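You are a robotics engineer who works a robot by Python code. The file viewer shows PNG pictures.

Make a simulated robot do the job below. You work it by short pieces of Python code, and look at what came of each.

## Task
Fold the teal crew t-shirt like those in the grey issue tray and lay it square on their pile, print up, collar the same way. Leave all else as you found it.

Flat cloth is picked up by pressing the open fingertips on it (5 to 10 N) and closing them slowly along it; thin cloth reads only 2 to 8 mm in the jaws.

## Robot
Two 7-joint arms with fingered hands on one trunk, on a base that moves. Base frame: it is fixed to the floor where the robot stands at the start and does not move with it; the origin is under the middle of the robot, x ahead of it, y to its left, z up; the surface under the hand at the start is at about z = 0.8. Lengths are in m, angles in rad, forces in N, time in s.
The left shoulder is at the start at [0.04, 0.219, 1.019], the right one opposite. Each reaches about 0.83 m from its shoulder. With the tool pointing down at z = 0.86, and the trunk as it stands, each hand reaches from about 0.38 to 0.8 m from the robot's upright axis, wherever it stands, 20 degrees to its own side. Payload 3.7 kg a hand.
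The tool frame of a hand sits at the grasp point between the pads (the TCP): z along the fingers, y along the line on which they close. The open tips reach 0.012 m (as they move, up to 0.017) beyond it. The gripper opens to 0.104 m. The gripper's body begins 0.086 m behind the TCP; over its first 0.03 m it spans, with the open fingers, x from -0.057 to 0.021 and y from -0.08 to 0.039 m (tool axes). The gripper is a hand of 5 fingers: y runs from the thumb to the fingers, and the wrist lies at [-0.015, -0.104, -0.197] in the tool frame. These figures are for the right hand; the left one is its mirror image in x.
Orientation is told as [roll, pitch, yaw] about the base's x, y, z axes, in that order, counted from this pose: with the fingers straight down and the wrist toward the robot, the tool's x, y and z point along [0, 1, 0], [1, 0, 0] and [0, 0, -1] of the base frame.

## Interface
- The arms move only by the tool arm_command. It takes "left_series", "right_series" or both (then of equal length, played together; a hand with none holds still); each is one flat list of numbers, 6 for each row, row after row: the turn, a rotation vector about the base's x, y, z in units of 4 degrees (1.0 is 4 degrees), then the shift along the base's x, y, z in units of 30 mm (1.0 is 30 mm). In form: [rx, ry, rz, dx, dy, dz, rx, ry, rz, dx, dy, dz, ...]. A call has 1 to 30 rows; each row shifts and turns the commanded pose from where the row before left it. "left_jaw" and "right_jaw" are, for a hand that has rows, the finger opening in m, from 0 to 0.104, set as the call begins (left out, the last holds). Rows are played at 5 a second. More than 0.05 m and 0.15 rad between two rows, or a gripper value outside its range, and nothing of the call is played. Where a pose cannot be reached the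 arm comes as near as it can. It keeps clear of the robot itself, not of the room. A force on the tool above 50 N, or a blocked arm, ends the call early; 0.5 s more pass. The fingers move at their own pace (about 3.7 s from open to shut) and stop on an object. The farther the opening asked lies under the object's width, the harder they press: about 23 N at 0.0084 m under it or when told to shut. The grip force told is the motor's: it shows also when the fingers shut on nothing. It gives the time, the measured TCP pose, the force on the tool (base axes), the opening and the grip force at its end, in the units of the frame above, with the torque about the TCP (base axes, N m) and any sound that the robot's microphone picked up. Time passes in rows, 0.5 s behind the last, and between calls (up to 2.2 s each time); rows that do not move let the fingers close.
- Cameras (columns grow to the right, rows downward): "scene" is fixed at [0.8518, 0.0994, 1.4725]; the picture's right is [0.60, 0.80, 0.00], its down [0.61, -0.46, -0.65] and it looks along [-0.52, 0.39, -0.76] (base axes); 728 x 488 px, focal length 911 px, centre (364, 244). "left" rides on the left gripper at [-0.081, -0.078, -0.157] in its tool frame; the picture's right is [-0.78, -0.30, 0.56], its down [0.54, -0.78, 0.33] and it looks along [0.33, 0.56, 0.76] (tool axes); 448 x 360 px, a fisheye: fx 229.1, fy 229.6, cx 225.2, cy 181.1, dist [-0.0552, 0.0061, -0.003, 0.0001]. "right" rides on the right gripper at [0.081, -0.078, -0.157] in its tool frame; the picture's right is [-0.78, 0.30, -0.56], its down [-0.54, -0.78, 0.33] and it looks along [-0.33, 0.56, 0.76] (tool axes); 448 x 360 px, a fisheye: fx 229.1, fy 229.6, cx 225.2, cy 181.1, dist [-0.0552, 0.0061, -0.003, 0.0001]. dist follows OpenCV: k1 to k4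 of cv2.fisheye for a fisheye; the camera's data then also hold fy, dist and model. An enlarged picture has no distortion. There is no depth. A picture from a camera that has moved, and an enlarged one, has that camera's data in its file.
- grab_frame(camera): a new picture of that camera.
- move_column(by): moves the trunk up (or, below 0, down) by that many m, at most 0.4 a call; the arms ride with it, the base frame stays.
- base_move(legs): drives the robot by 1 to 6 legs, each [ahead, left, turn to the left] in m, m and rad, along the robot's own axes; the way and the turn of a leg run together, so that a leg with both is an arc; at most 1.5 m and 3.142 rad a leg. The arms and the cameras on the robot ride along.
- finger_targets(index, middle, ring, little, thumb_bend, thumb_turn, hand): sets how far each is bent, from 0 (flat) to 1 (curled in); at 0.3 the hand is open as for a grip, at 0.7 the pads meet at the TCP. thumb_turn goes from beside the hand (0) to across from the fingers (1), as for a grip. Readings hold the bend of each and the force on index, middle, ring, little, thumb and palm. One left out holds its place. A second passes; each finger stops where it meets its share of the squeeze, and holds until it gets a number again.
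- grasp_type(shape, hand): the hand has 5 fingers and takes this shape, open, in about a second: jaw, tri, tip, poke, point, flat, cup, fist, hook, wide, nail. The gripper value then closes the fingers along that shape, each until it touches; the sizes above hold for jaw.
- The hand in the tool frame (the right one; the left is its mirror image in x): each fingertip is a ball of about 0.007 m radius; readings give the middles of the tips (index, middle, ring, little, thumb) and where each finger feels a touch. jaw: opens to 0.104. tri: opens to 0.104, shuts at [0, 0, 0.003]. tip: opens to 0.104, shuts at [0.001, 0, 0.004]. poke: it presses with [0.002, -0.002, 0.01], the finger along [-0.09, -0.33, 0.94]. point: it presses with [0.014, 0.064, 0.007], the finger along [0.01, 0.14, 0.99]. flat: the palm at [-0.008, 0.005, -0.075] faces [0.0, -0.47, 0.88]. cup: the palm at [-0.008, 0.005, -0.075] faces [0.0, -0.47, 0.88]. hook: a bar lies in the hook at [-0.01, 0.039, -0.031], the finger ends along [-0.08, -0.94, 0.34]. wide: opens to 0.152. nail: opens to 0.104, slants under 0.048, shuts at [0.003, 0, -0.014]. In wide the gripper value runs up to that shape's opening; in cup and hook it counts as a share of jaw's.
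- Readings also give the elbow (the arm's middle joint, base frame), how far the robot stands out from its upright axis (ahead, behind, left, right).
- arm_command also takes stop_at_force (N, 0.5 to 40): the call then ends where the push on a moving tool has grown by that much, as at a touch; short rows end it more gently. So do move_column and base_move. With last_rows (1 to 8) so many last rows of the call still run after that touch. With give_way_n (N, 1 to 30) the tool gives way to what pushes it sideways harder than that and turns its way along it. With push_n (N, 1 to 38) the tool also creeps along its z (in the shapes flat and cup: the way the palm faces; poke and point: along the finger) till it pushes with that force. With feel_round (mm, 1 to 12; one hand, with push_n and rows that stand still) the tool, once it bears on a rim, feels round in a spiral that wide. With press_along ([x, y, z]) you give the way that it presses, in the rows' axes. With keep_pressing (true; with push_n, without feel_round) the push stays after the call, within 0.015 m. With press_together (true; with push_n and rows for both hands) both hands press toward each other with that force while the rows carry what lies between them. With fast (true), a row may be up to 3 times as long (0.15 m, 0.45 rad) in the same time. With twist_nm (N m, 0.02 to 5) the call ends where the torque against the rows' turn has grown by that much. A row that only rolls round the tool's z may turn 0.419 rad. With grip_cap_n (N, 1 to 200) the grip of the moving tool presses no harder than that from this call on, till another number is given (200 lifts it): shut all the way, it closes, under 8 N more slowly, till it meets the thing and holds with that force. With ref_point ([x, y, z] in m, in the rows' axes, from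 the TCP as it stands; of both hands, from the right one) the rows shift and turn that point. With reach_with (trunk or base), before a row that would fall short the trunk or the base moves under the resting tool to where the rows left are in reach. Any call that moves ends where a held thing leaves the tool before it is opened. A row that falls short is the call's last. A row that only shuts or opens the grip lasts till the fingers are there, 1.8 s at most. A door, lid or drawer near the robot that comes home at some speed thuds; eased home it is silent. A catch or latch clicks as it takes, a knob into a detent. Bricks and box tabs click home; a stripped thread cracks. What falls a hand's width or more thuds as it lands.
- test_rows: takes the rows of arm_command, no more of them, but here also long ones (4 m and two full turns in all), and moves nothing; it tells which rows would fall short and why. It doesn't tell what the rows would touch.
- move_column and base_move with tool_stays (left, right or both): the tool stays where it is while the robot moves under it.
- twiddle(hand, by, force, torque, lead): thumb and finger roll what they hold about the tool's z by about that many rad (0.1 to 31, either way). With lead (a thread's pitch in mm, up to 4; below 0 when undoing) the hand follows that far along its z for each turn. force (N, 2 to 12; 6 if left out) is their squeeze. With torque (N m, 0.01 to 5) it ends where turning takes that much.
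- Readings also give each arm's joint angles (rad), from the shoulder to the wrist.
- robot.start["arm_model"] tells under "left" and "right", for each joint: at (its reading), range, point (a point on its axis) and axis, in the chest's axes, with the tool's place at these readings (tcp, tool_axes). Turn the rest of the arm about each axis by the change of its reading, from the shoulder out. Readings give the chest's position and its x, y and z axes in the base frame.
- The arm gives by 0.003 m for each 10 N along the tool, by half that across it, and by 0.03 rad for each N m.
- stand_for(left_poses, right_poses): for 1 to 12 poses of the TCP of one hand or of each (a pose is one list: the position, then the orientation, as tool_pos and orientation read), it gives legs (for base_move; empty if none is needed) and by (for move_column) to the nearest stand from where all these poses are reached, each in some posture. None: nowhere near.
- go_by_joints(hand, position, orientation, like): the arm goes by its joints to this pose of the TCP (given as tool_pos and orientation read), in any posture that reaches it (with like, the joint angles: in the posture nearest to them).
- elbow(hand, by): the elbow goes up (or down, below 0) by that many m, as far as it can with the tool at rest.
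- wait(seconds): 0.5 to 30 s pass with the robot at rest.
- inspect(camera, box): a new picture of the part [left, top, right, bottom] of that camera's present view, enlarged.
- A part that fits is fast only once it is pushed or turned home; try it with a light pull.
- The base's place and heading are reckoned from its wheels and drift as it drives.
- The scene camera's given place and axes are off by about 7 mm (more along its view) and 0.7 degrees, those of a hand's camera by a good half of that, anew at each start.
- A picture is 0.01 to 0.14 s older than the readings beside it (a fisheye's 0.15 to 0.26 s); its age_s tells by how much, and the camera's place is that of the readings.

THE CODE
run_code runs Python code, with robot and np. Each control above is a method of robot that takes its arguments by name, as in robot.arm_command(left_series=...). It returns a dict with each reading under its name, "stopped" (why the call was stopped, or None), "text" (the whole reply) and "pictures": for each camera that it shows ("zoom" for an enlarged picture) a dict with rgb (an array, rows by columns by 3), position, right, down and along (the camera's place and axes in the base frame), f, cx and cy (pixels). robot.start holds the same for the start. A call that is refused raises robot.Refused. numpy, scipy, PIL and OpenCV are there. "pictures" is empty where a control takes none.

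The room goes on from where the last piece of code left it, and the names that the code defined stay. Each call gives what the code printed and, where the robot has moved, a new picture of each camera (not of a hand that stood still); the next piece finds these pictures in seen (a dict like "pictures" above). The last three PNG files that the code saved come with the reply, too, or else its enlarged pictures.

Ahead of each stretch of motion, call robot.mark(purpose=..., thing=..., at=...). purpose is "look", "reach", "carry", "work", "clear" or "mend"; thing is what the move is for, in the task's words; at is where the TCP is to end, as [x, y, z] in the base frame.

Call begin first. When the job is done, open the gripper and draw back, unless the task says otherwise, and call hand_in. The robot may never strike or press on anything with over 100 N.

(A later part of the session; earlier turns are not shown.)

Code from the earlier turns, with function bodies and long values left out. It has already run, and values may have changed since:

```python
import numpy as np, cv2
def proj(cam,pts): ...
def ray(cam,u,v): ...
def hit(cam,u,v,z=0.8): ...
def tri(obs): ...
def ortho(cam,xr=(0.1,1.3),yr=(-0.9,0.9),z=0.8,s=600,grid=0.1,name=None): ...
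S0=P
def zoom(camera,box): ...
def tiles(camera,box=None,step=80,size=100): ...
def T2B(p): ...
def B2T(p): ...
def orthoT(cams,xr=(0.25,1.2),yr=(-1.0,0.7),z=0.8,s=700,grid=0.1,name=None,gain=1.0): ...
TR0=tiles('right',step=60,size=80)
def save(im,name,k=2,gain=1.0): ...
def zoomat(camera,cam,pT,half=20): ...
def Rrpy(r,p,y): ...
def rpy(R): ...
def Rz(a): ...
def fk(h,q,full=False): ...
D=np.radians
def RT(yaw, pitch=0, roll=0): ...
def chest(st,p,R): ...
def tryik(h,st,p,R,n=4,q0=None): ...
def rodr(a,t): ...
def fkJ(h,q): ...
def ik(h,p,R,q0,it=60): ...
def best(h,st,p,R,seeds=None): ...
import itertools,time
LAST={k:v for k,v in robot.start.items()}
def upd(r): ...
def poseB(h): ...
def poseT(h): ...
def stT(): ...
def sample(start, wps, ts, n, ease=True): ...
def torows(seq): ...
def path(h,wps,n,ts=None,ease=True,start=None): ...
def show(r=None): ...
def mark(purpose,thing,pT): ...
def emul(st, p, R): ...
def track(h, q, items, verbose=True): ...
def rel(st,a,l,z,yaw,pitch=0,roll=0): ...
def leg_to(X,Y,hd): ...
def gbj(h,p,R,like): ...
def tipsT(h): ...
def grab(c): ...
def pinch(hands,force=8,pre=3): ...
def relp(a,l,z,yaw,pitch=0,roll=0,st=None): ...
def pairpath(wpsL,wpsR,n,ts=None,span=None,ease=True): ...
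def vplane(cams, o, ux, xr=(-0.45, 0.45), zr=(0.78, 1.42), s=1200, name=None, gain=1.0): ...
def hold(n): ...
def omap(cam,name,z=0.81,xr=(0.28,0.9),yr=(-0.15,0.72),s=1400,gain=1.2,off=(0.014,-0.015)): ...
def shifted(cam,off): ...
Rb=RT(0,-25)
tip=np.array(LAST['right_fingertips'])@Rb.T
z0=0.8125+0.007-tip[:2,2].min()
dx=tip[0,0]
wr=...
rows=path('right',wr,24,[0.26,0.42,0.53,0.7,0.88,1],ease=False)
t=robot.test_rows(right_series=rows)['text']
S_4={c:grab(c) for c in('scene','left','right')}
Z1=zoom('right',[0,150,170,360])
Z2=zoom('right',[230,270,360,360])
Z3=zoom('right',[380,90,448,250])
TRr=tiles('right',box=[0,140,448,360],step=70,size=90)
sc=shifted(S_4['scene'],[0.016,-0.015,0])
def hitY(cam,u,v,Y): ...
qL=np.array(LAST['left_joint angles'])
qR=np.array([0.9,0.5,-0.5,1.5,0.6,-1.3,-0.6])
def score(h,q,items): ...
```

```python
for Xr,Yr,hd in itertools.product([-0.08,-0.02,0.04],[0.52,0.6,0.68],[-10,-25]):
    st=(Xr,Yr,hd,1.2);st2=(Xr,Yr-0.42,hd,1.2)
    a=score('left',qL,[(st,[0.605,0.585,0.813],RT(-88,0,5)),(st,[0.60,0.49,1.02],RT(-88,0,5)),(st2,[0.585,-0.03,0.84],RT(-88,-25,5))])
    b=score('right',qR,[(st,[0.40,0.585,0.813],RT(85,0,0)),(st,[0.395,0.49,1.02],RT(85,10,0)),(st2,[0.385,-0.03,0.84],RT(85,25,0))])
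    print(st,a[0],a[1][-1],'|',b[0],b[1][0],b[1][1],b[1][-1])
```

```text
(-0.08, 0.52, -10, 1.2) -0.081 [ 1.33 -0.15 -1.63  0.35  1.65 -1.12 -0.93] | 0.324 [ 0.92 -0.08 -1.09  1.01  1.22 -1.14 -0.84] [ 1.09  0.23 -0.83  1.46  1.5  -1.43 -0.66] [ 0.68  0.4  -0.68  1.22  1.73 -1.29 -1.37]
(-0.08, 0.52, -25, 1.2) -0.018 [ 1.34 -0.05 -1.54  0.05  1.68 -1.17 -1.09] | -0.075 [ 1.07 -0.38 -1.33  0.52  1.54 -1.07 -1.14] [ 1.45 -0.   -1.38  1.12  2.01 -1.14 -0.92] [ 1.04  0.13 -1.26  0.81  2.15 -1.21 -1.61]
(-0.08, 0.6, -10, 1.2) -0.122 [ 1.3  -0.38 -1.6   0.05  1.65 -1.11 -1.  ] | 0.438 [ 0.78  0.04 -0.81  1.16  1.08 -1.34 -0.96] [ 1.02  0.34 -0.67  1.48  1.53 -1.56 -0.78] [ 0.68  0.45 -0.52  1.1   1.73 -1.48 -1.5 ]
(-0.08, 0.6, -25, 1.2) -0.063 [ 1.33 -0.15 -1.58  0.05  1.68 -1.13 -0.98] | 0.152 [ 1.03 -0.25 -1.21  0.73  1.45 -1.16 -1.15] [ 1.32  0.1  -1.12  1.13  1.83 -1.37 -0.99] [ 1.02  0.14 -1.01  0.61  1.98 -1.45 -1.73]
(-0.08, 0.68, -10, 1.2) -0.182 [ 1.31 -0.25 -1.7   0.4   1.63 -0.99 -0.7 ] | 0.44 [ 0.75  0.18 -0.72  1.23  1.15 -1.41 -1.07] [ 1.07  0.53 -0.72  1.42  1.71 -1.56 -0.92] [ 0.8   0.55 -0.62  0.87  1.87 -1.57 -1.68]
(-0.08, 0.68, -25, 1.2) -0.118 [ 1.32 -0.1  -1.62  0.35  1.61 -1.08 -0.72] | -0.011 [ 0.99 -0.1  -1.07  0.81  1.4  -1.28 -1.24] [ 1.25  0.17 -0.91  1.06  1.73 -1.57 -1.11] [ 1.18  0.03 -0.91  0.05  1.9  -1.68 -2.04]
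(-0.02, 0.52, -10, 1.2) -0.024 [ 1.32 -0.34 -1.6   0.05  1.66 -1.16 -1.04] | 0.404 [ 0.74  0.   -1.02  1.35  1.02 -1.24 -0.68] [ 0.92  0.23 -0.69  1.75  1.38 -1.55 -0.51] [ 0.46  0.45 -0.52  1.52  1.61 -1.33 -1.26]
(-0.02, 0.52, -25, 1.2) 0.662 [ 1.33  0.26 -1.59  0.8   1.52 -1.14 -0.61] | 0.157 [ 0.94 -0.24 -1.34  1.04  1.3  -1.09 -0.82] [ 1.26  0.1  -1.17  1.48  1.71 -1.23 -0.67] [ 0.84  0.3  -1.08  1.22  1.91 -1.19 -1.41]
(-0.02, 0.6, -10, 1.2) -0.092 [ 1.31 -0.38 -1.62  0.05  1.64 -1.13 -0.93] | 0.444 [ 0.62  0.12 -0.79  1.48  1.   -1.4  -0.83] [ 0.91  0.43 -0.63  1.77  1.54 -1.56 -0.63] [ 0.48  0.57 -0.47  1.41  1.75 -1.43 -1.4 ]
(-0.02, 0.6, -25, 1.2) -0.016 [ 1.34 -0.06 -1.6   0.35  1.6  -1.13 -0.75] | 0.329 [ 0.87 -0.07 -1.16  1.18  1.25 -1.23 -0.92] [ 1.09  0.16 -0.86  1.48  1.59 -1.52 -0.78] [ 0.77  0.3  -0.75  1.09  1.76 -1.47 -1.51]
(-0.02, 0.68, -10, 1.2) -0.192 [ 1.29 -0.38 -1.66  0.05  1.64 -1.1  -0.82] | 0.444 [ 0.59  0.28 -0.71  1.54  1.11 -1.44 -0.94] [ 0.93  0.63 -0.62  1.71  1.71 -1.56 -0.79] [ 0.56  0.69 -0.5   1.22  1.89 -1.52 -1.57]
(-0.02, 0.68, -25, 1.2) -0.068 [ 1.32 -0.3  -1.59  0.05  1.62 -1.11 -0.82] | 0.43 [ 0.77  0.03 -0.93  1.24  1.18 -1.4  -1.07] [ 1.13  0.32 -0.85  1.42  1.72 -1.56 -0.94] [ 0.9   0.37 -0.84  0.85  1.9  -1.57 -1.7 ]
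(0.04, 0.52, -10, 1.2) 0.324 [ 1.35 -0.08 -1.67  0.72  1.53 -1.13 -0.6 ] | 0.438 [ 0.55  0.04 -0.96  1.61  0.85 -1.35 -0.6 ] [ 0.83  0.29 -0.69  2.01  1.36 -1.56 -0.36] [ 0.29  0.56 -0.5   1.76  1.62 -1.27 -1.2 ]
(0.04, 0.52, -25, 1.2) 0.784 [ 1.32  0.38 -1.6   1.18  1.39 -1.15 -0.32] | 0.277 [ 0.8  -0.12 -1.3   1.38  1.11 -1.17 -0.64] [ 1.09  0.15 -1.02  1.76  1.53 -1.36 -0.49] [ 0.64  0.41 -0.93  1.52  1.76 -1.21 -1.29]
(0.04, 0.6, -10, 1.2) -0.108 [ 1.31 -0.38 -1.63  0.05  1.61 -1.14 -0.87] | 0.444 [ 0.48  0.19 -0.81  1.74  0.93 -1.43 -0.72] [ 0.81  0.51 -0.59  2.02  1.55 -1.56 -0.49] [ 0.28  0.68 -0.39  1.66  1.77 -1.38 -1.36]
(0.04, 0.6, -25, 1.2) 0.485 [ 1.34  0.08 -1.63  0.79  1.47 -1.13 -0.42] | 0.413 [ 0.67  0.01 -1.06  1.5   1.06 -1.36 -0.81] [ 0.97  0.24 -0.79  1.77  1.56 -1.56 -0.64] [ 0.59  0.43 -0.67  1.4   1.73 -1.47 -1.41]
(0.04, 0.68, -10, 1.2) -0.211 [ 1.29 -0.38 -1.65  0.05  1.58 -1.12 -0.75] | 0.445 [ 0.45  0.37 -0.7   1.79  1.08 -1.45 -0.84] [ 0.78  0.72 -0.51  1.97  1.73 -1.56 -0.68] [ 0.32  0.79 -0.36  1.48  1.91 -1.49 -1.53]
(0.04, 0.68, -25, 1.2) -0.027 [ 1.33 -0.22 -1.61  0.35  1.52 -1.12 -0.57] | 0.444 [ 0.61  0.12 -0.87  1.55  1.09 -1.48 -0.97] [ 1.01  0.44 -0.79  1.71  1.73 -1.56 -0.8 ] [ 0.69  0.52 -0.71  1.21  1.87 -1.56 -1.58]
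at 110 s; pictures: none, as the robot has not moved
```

```python
mark('reach','teal crew t-shirt',[0.40,0.58,0.89])
show(robot.base_move(legs=[leg_to(0.04,0.53,-22)]))
pl,Rl=poseT('left');pr,Rr=poseT('right')
kw=pairpath([([0.585,0.64,0.925],RT(-58,5,2)),([0.605,0.585,0.885],RT(-88,0,3))],[([0.34,0.43,0.91],RT(35,-8)),([0.40,0.575,0.885],RT(86,0,0))],17,[0.5,1])
t=robot.test_rows(**kw)['text'];print(t[:400])
if t.startswith('every'):
    show(robot.arm_command(left_jaw=0.05,right_jaw=0.05,**kw))
```

```text
t 112.3 stopped None
[]
left T [0.5435 0.6754 0.9285] roll,pitch,yaw [ -0.2  -9.8 -29.5] F [-1.   0.7 -0.5] open 0.0456 grip 0.0 ff [0.1, 0.0, 0.1, 0.0, 0.0, 0.1] q [0.874, 1.539, -1.237, 2.279, 0.613, -0.73, 1.025] elb [0.3  1.   1.19]
right T [0.2279 0.2986 0.862 ] roll,pitch,yaw [  0.2  24.9 -19.6] F [-0.2  0.1 -0.2] open 0.0452 grip 0.1 ff [0.0, 0.0, 0.1, 0.1, 0.0, 0.0] q [0.361, 0.695, -0.799, 2.454, 0.635, -1.936, 1.108] elb [0.02 0.1  0.97]
stand [  0.041   0.528 -21.542   1.2  ] [0.48, 0.32, 0.6, 0.49]
every row is in reach
left fingertips at the last pose, as now bent (base frame): [[0.348, 0.739, 0.881], [0.364, 0.745, 0.882], [0.379, 0.752, 0.887], [0.393, 0.756, 0.9], [0.33, 0.797, 0.883]]
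right fingertips at the last pose, as now bent (base frame): [[0.141, 0.709, 0.881], [0.157, 0.714, 0.881], [0.173, 0.72, 0.884], [0.187, 0.726, 0.897], [0.165, 0.654, 0.882]]
t 116.2 stopped None
["left joints allow a turn about the tool's z of: [2.443, -3.316]", "right joints allow a turn about the tool's z of: [1.745, -1.222]"]
left T [0.6048 0.5844 0.8854] roll,pitch,yaw [  2.9  -0.3 -88. ] F [-0.3  0.3 -0.4] open 0.0496 grip 0.2 ff [0.0, 0.0, 0.1, 0.1, 0.0, 0.0] q [1.04, 1.014, -1.19, 1.56, 1.721, -0.965, -0.824] elb [0.4  0.9  1.11]
right T [0.3995 0.5743 0.884 ] roll,pitch,yaw [ 0.2 -0.2 86.1] F [ 0.1 -0.1  0.1] open 0.049 grip 0.0 ff [0.1, 0.0, 0.0, 0.1, 0.0, 0.0] q [0.935, 0.009, -1.258, 1.602, 1.216, -1.255, -0.485] elb [0.24 0.23 1.02]
stand [  0.041   0.528 -21.542   1.2  ] [0.57, 0.32, 0.55, 0.28]
at 116 s; pictures: scene, right, left
```

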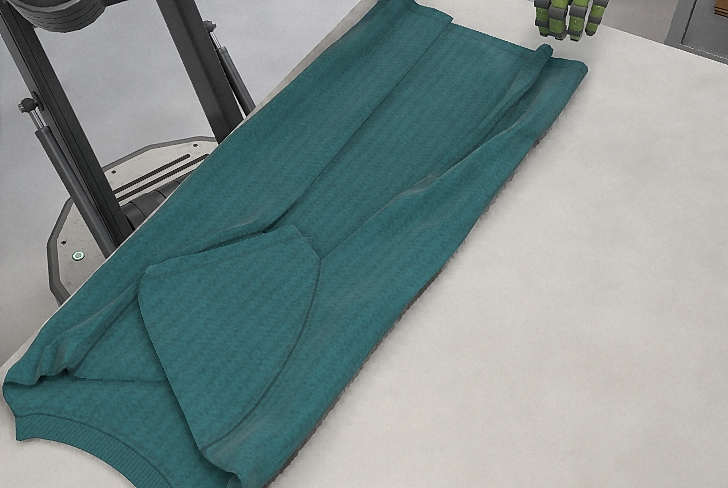

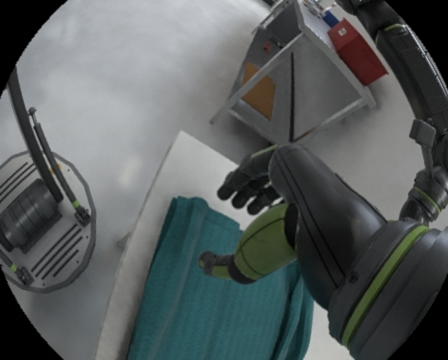

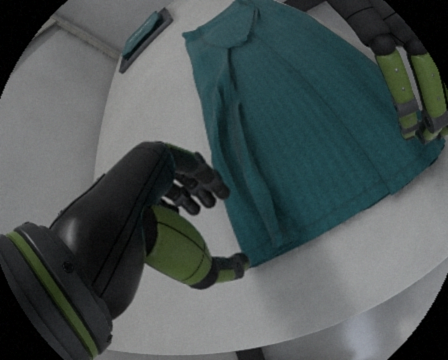

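```python
S_5={c:grab(c) for c in('scene','left','right')}
TL=tiles('left',box=[160,0,448,360],step=70,size=90);TR=tiles('right',box=[80,100,340,360],step=70,size=90)
orthoT(TL+[S_5['left']],xr=(0.3,0.72),yr=(-0.15,0.75),z=0.81,s=1400,grid=0.05,name='a.png',gain=1.5)
orthoT(TR+[S_5['right']],xr=(0.3,0.72),yr=(0.3,0.75),z=0.81,s=2000,grid=0.05,name='b.png',gain=1.4)
save(zoom('right',[140,170,260,300]),'c.png',2,1.6)
```

```text
at 116 s; pictures: a.png, b.png, c.png
```

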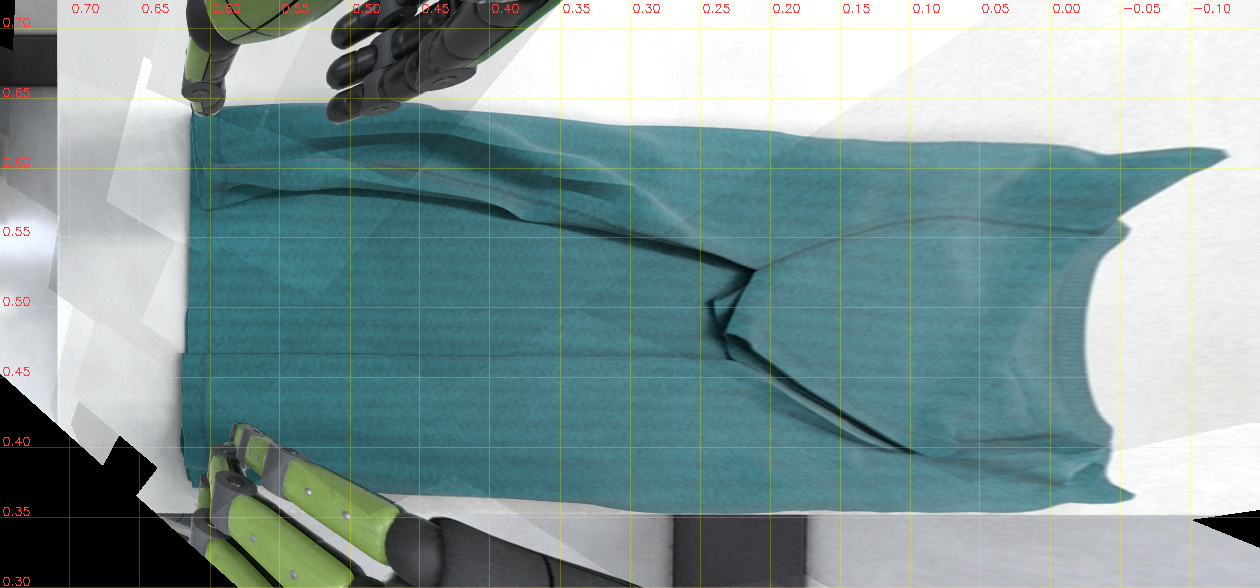

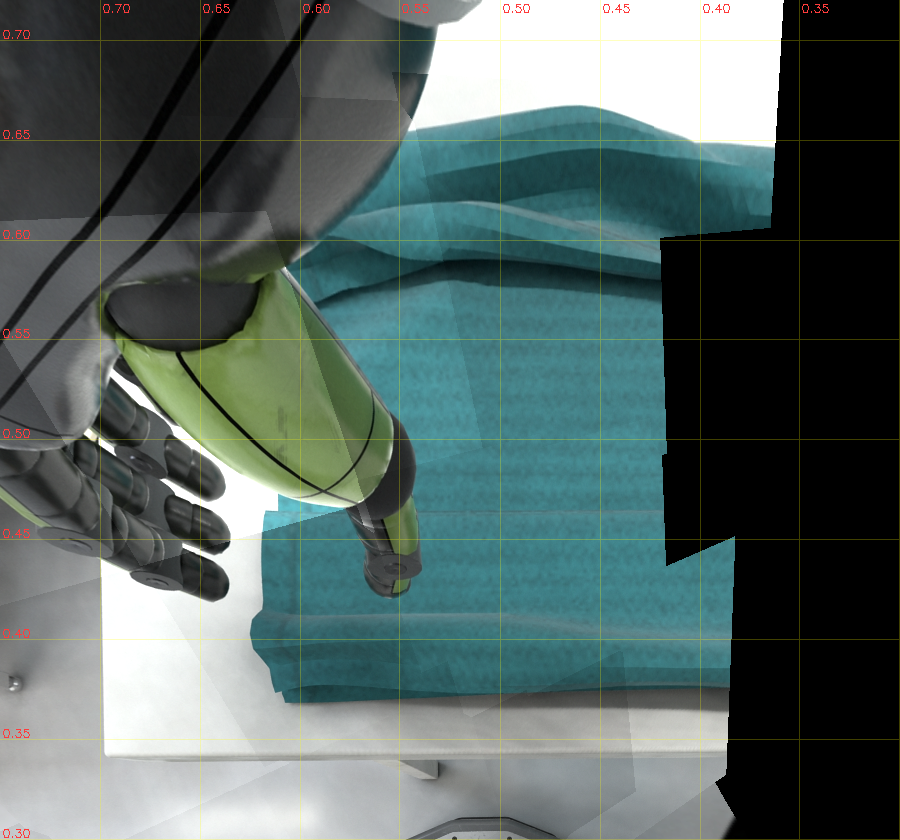

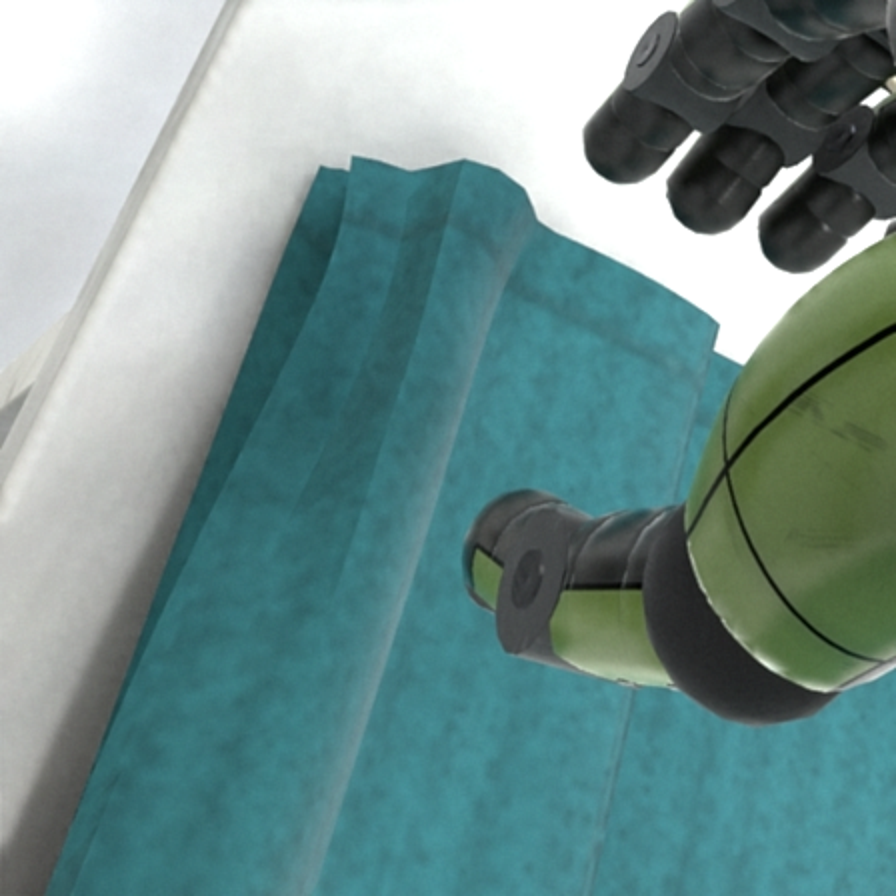

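```python
gL=np.array([0.610,0.587,0.813]);gR=np.array([0.399,0.587,0.814]);RL=RT(-90,2,0);RR=RT(90,-2,0)
mark('reach','teal crew t-shirt',gR)
show(robot.arm_command(**pairpath([(gL+[0,0,0.017],RL)],[(gR+[0,0,0.017],RR)],5)))
show(robot.arm_command(stop_at_force=4,**pairpath([(gL,RL)],[(gR,RR)],4,ease=False)))
mark('work','teal crew t-shirt',gR)
pinch(['left','right'],pre=4)
save(zoom('left',[170,140,310,300]),'a.png',1.8,1.7);save(zoom('right',[140,140,280,300]),'b.png',1.8,1.4)
```

```text
t 118.5 stopped None
["left joints allow a turn about the tool's z of: [2.094, -3.665]", "right joints allow a turn about the tool's z of: [1.571, -0.873]"]
left T [0.6105 0.5872 0.8295] roll,pitch,yaw [  0.1  -1.6 -90. ] F [ 0.1  0.4 -0.3] open 0.0496 grip 0.0 ff [0.1, 0.0, 0.0, 0.1, 0.1, 0.0] q [0.974, 0.937, -1.216, 1.374, 1.838, -0.941, -1.037] elb [0.41 0.88 1.09]
right T [0.3995 0.5878 0.8322] roll,pitch,yaw [-0.1  2.1 89.9] F [-0.  -0.1  0. ] open 0.049 grip 0.1 ff [0.0, 0.1, 0.1, 0.1, 0.0, 0.0] q [0.946, -0.038, -1.396, 1.463, 1.246, -1.147, -0.588] elb [0.25 0.25 1.02]
stand [  0.041   0.528 -21.542   1.199] [0.58, 0.32, 0.54, 0.27]
t 120.0 stopped stopped in row 4 (right hand): the force on the tool changed by as much as was asked; the commanded pose now lies on the row's line, as far along as the tool got
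["left joints allow a turn about the tool's z of: [2.094, -3.665]", "right joints allow a turn about the tool's z of: [1.745, -0.873]", "stopped in row 4 (right hand): the force on the tool changed by as much as was asked; the commanded pose now lies on the row's line, as far along as the tool got"]
left T [0.6103 0.5863 0.8162] roll,pitch,yaw [  0.3  -2.1 -90. ] F [-0.3  0.  -0.2] open 0.0496 grip 0.0 ff [0.1, 0.0, 0.1, 0.0, 0.0, 0.0] q [0.944, 0.922, -1.211, 1.346, 1.845, -0.918, -1.073] elb [0.4  0.88 1.08]
right T [0.3995 0.5878 0.8186] roll,pitch,yaw [-0.1  2.  89.9] F [-0.2 -0.2  2.7] open 0.0496 grip 0.1 ff [0.0, 0.0, 0.0, 0.0, 0.1, 0.1] q [0.97, -0.033, -1.463, 1.435, 1.285, -1.075, -0.599] elb [0.25 0.24 1.02]
stand [  0.041   0.528 -21.542   1.2  ] [0.58, 0.32, 0.53, 0.27]
left pressed [0.6109 0.5857 0.8114] [-2.1, 0.3, 10.2] [0.8093 0.8097 0.8135 0.8253 0.8064]
right pressed [0.3997 0.5876 0.8181] [0.5, 0.4, 7.8] [0.8144 0.8132 0.8179 0.8294 0.8149]
t 126.1 stopped None
["left joints allow a turn about the tool's z of: [1.92, -0.524]", "right joints allow a turn about the tool's z of: [1.571, -0.873]"]
left T [0.6106 0.5856 0.8119] roll,pitch,yaw [  0.2  -2.6 -89.9] F [-0.6  0.3  8.1] open 0.0085 grip 22.9 ff [0.0, 0.0, 0.0, 0.0, 0.0, 0.1] q [0.93, 0.911, -1.201, 1.325, 1.855, -0.916, -1.094] elb [0.4  0.88 1.08]
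right T [0.3994 0.5873 0.8181] roll,pitch,yaw [-0.3  2.1 89.9] F [ 1.3 -0.2  8. ] open 0.0 grip 23.3 ff [0.0, 0.0, 0.0, 0.1, 0.0, 0.0] q [0.969, -0.035, -1.463, 1.431, 1.283, -1.077, -0.602] elb [0.25 0.24 1.02]
stand [  0.041   0.528 -21.542   1.2  ] [0.58, 0.32, 0.53, 0.27]
left [[0.6055, 0.5661, 0.8085], [0.6223, 0.5674, 0.8099], [0.6377, 0.5719, 0.8125], [0.6531, 0.5699, 0.8248], [0.6094, 0.5838, 0.8106]]
right [[0.3932, 0.5887, 0.8139], [0.408, 0.5883, 0.8141], [0.4283, 0.5886, 0.8176], [0.443, 0.5902, 0.83], [0.3998, 0.5702, 0.8152]]
at 126 s; pictures: scene, right, left, a.png, b.png
```

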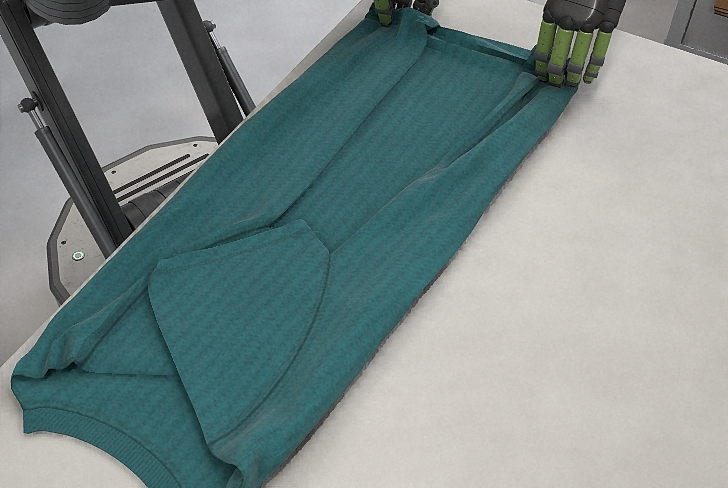

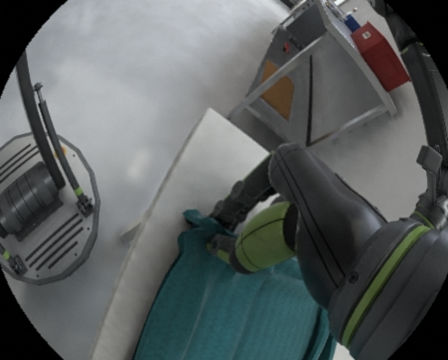

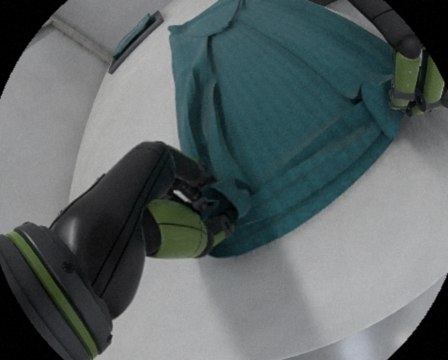

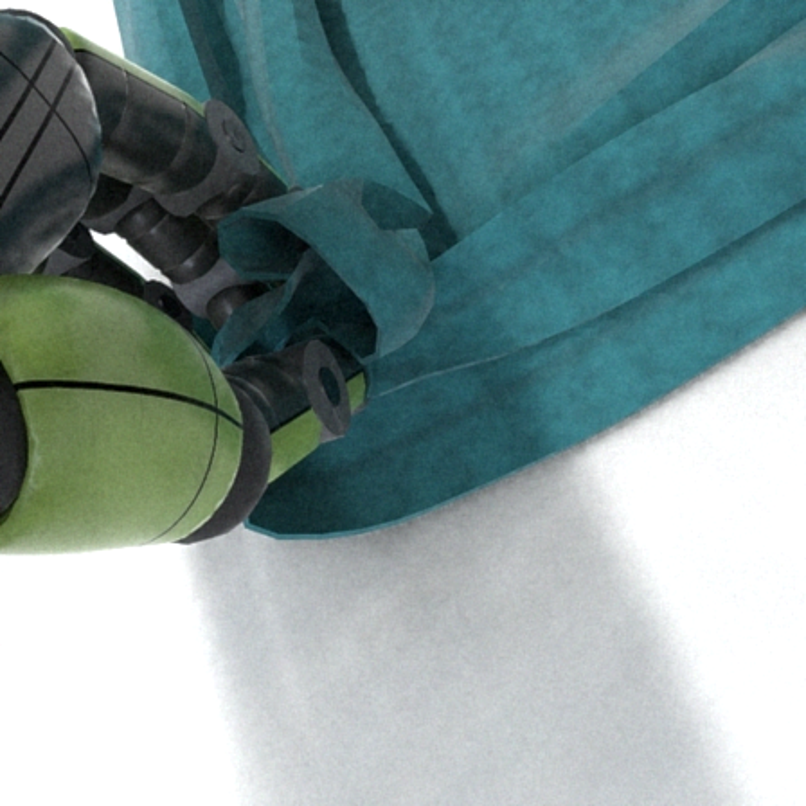

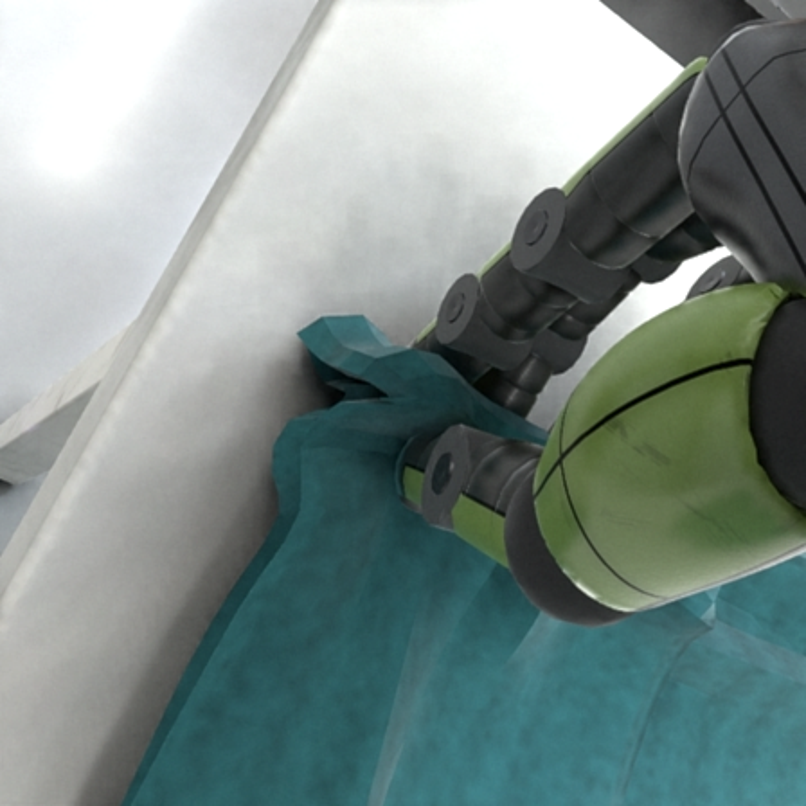

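```python
wl=[([0.610,0.578,0.865],RT(-90,0,0)),([0.607,0.53,0.955],RT(-90,-3,2)),([0.604,0.47,1.005],RT(-90,-6,3))]
wr=[([0.399,0.580,0.868],RT(90,0,0)),([0.397,0.532,0.955],RT(90,3,0)),([0.394,0.472,1.005],RT(90,6,0))]
kw=pairpath(wl,wr,12,[0.28,0.66,1])
t=robot.test_rows(**kw)['text'];print(t[:300])
if t.startswith('every'):
    mark('work','teal crew t-shirt',wr[-1][0])
    show(robot.arm_command(**kw))
    omap(grab('scene'),'a.png')
    save(zoom('left',[170,60,448,360]),'b.png',2,1.8)
```

```text
every row is in reach
left fingertips at the last pose, as now bent (base frame): [[0.384, 0.643, 0.995], [0.4, 0.65, 0.997], [0.413, 0.659, 1.001], [0.428, 0.662, 1.013], [0.382, 0.66, 1.0]]
right fingertips at the last pose, as now bent (base frame): [[0.182, 0.583, 0.997], [0.195, 0.589, 0.997], 
t 129.5 stopped None
["left joints allow a turn about the tool's z of: [1.396, -3.665]", "right joints allow a turn about the tool's z of: [3.142, -2.618]"]
left T [0.6034 0.4704 1.001 ] roll,pitch,yaw [  2.8   6.3 -90. ] F [-0.5 -0.1 -0.7] open 0.0088 grip 22.7 ff [0.1, 0.0, 0.0, 0.0, 0.0, 0.0] q [1.381, 0.698, -1.239, 1.478, 1.602, -1.262, -0.489] elb [0.46 0.8  1.16]
right T [0.3944 0.4716 1.001 ] roll,pitch,yaw [ 0.1 -5.9 89.9] F [ 0.3  0.1 -0.3] open 0.0 grip 23.0 ff [0.0, 0.0, 0.0, 0.0, 0.0, 0.0] q [1.152, 0.302, -1.108, 1.798, 1.641, -1.328, -0.579] elb [0.23 0.13 1.08]
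stand [  0.041   0.528 -21.542   1.2  ] [0.61, 0.32, 0.49, 0.36]
at 130 s; pictures: scene, right, left, a.png, b.png
```

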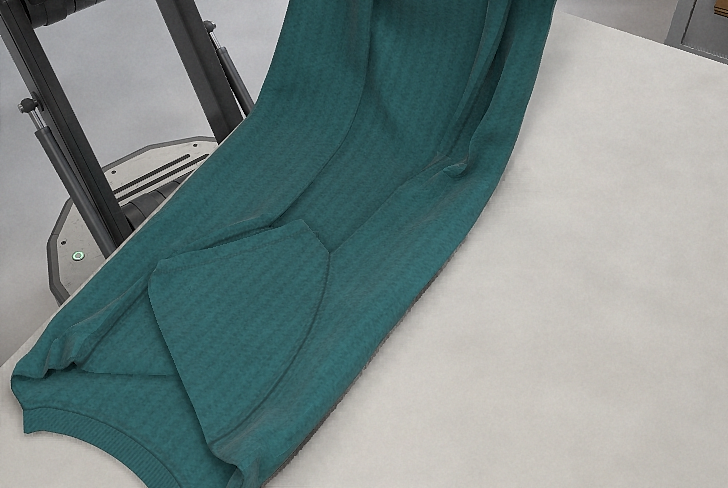

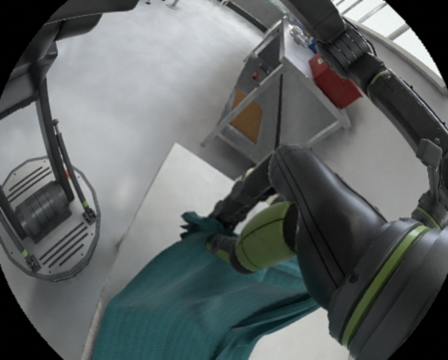

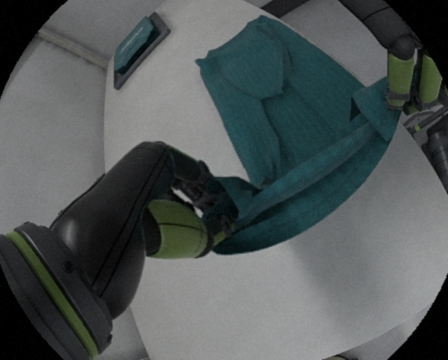

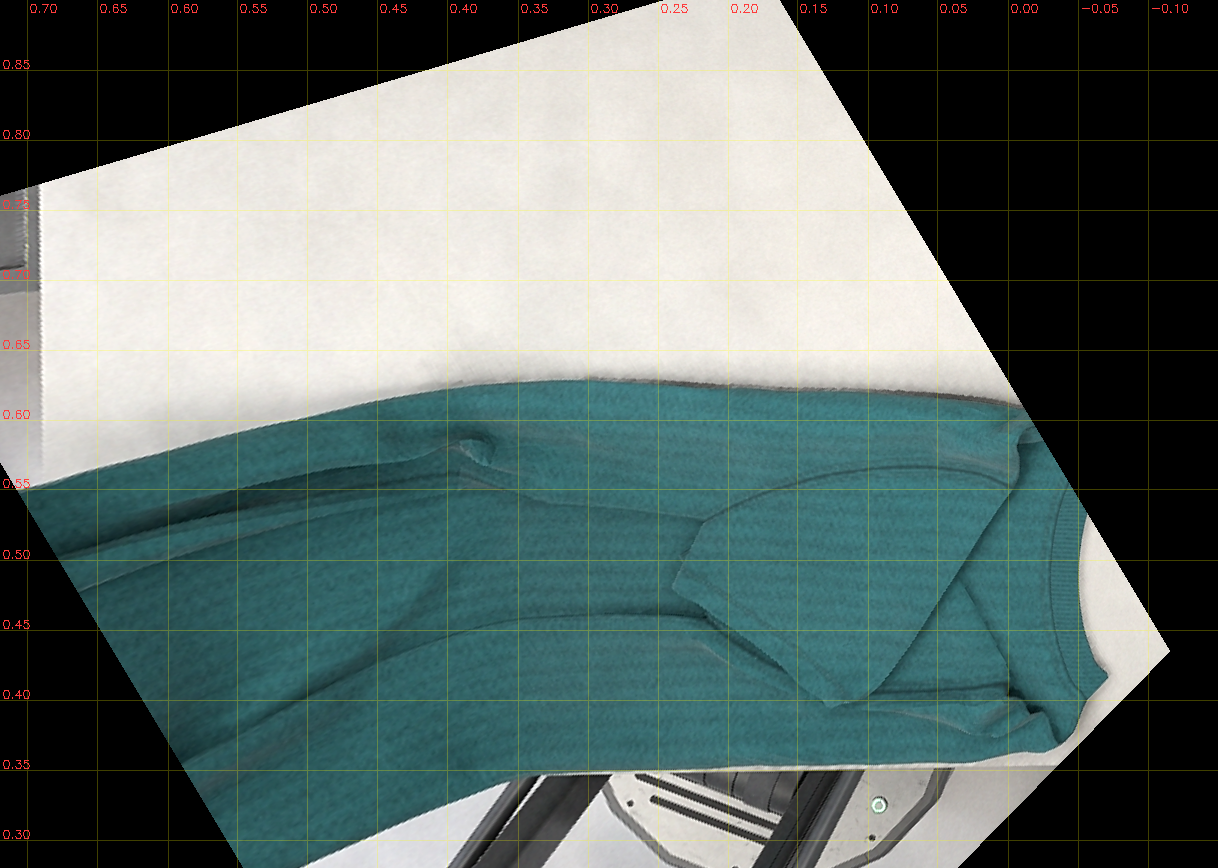

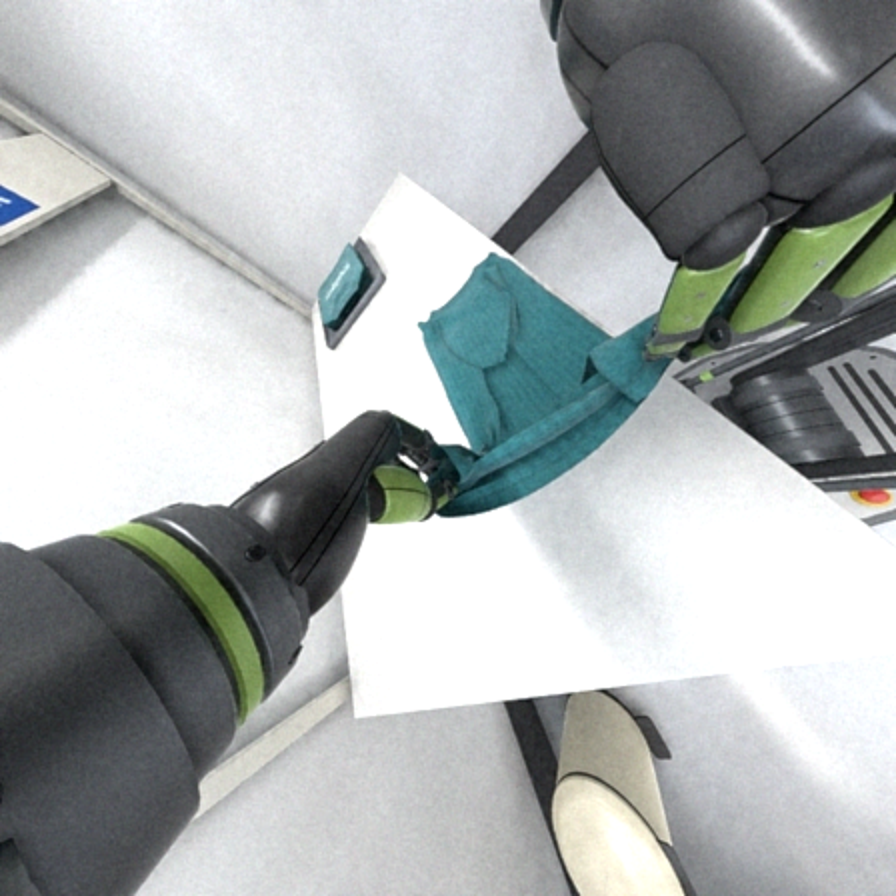

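```python
st=stT()
mark('work','teal crew t-shirt',[0.385,0.13,1.0])
show(robot.base_move(legs=[leg_to(st[0]-0.008,st[1]-0.34,st[2])]))
omap(grab('scene'),'a.png')
TL=tiles('left',box=[90,0,448,300],step=70,size=90);S_6={c:grab(c) for c in('scene','left','right')};TL6=TL
orthoT(TL+[S_6['left']],xr=(0.3,1.15),yr=(-1.0,0.3),z=0.805,s=950,grid=0.05,name='b.png',gain=1.5);
```

```text
t 132.4 stopped None
[]
left T [0.5892 0.1253 1.001 ] roll,pitch,yaw [  2.8   6.3 -90.2] F [-0.6 -0.2 -0.1] open 0.0088 grip 23.1 ff [0.0, 0.0, 0.1, 0.0, 0.0, 0.0] q [1.381, 0.698, -1.239, 1.478, 1.602, -1.262, -0.487] elb [0.45 0.46 1.16]
right T [0.3799 0.1267 1.0011] roll,pitch,yaw [ 0.1 -6.  89.7] F [ 0.2  0.  -0.2] open 0.0 grip 22.7 ff [0.0, 0.1, 0.0, 0.0, 0.0, 0.0] q [1.15, 0.304, -1.108, 1.799, 1.641, -1.33, -0.579] elb [ 0.22 -0.21  1.08]
stand [  0.029   0.185 -21.771   1.201] [0.61, 0.32, 0.49, 0.36]
at 133 s; pictures: scene, right, left, a.png, b.png
```

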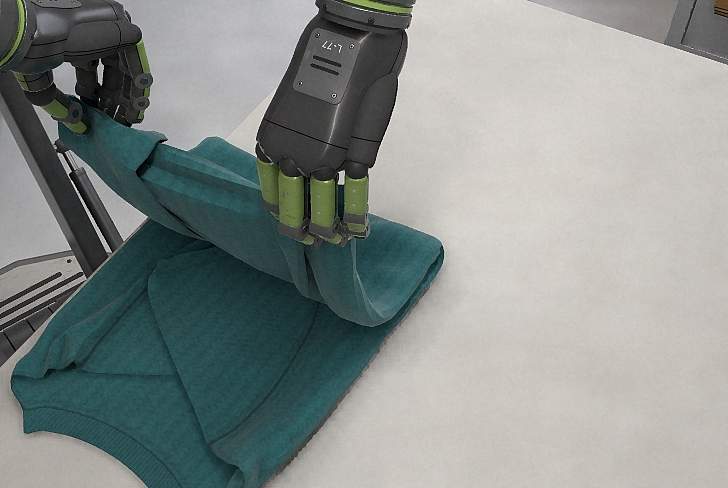

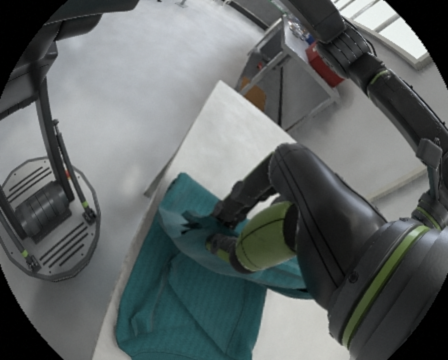

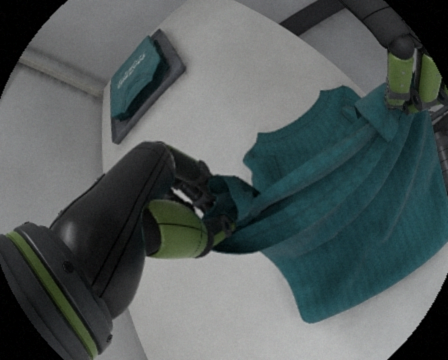

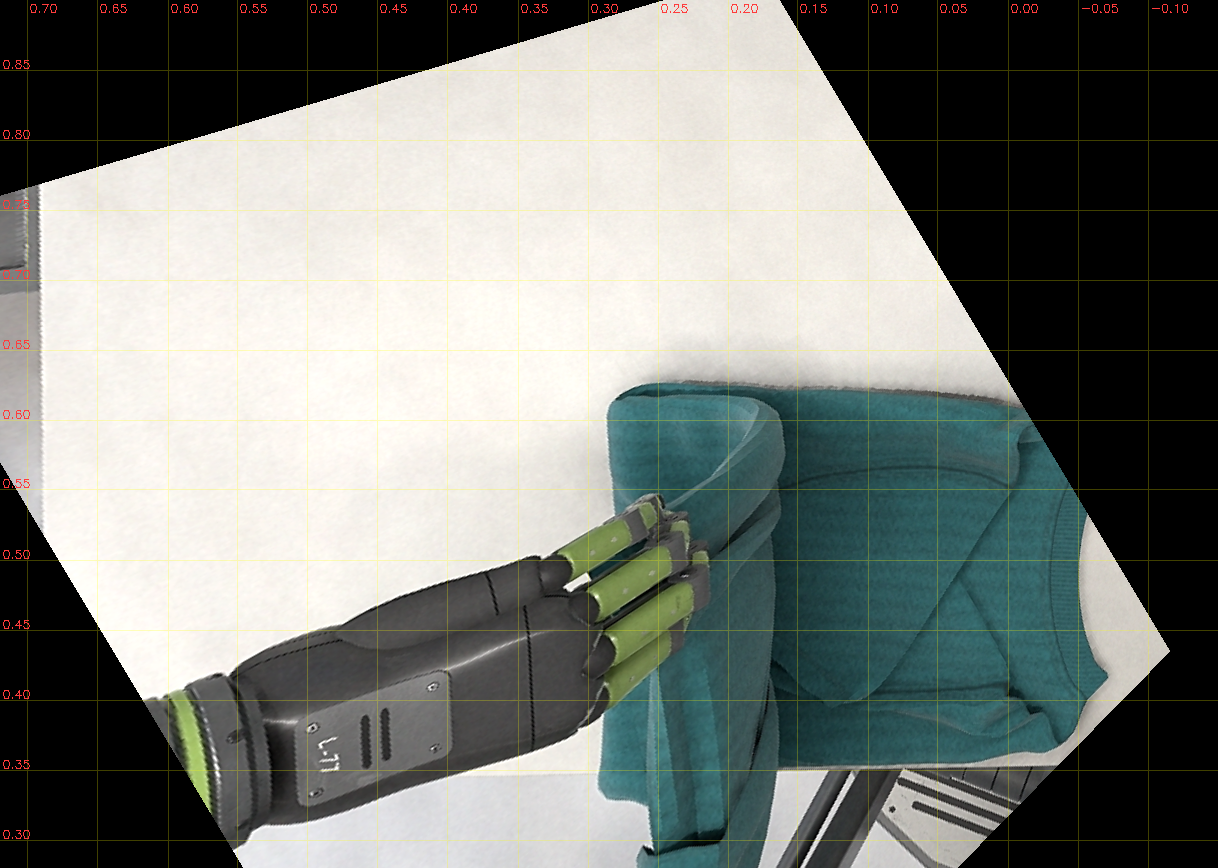

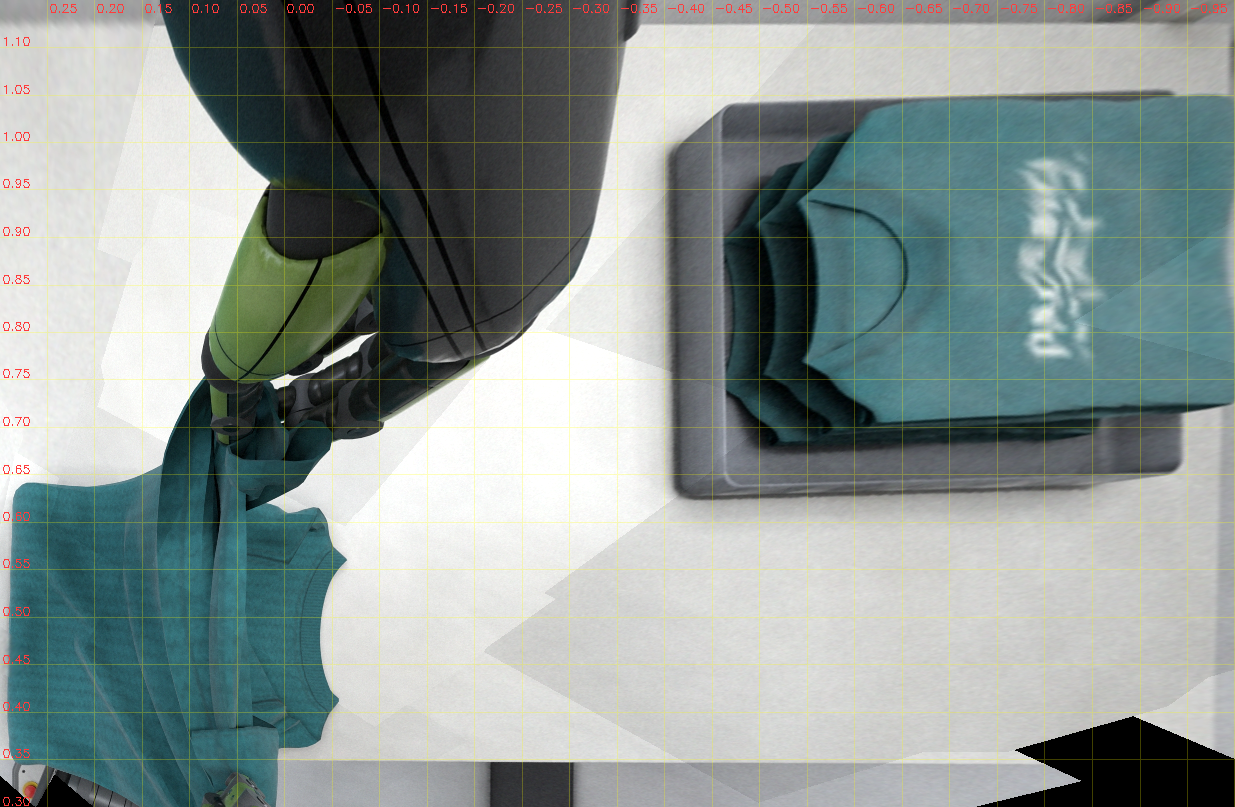

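```python
wl=[([0.591,0.08,0.925],RT(-90,-16,3)),([0.592,0.034,0.853],RT(-90,-26,3))]
wr=[([0.383,0.081,0.925],RT(90,18,0)),([0.385,0.036,0.853],RT(90,30,0))]
kw=pairpath(wl,wr,11,[0.5,1])
t=robot.test_rows(**kw)['text'];print(t[:300])
if t.startswith('every'):
    mark('work','teal crew t-shirt',wr[-1][0])
    show(robot.arm_command(**kw))
    omap(grab('scene'),'a.png',z=0.82,yr=(-0.15,0.4),xr=(0.28,0.72),s=2000)
    save(zoom('left',[170,60,448,360]),'b.png',2,1.8)
```

```text
every row is in reach
left fingertips at the last pose, as now bent (base frame): [[0.536, 0.237, 0.841], [0.552, 0.245, 0.843], [0.566, 0.251, 0.848], [0.582, 0.25, 0.859], [0.536, 0.251, 0.851]]
right fingertips at the last pose, as now bent (base frame): [[0.336, 0.179, 0.85], [0.349, 0.185, 0.85
t 135.9 stopped None
["left joints allow a turn about the tool's z of: [0.349, -2.094]", "right joints allow a turn about the tool's z of: [3.84, -1.92]"]
left T [0.5921 0.0336 0.8531] roll,pitch,yaw [  3.3  26.1 -89.9] F [-1.2 -1.1  0.5] open 0.0088 grip 22.9 ff [0.1, 0.0, 0.0, 0.0, 0.0, 0.0] q [1.295, 0.15, -1.44, 0.848, 1.36, -1.265, -0.536] elb [0.44 0.29 1.12]
right T [0.3849 0.0358 0.8529] roll,pitch,yaw [ -0.2 -29.9  89.8] F [0.1 0.2 0.2] open 0.0 grip 22.9 ff [0.0, 0.0, 0.0, 0.1, 0.1, 0.0] q [0.689, 0.476, -0.915, 1.426, 1.95, -1.288, -1.443] elb [ 0.11 -0.23  0.99]
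stand [  0.029   0.185 -21.771   1.2  ] [0.66, 0.32, 0.32, 0.43]
at 137 s; pictures: scene, right, left, a.png, b.png
```

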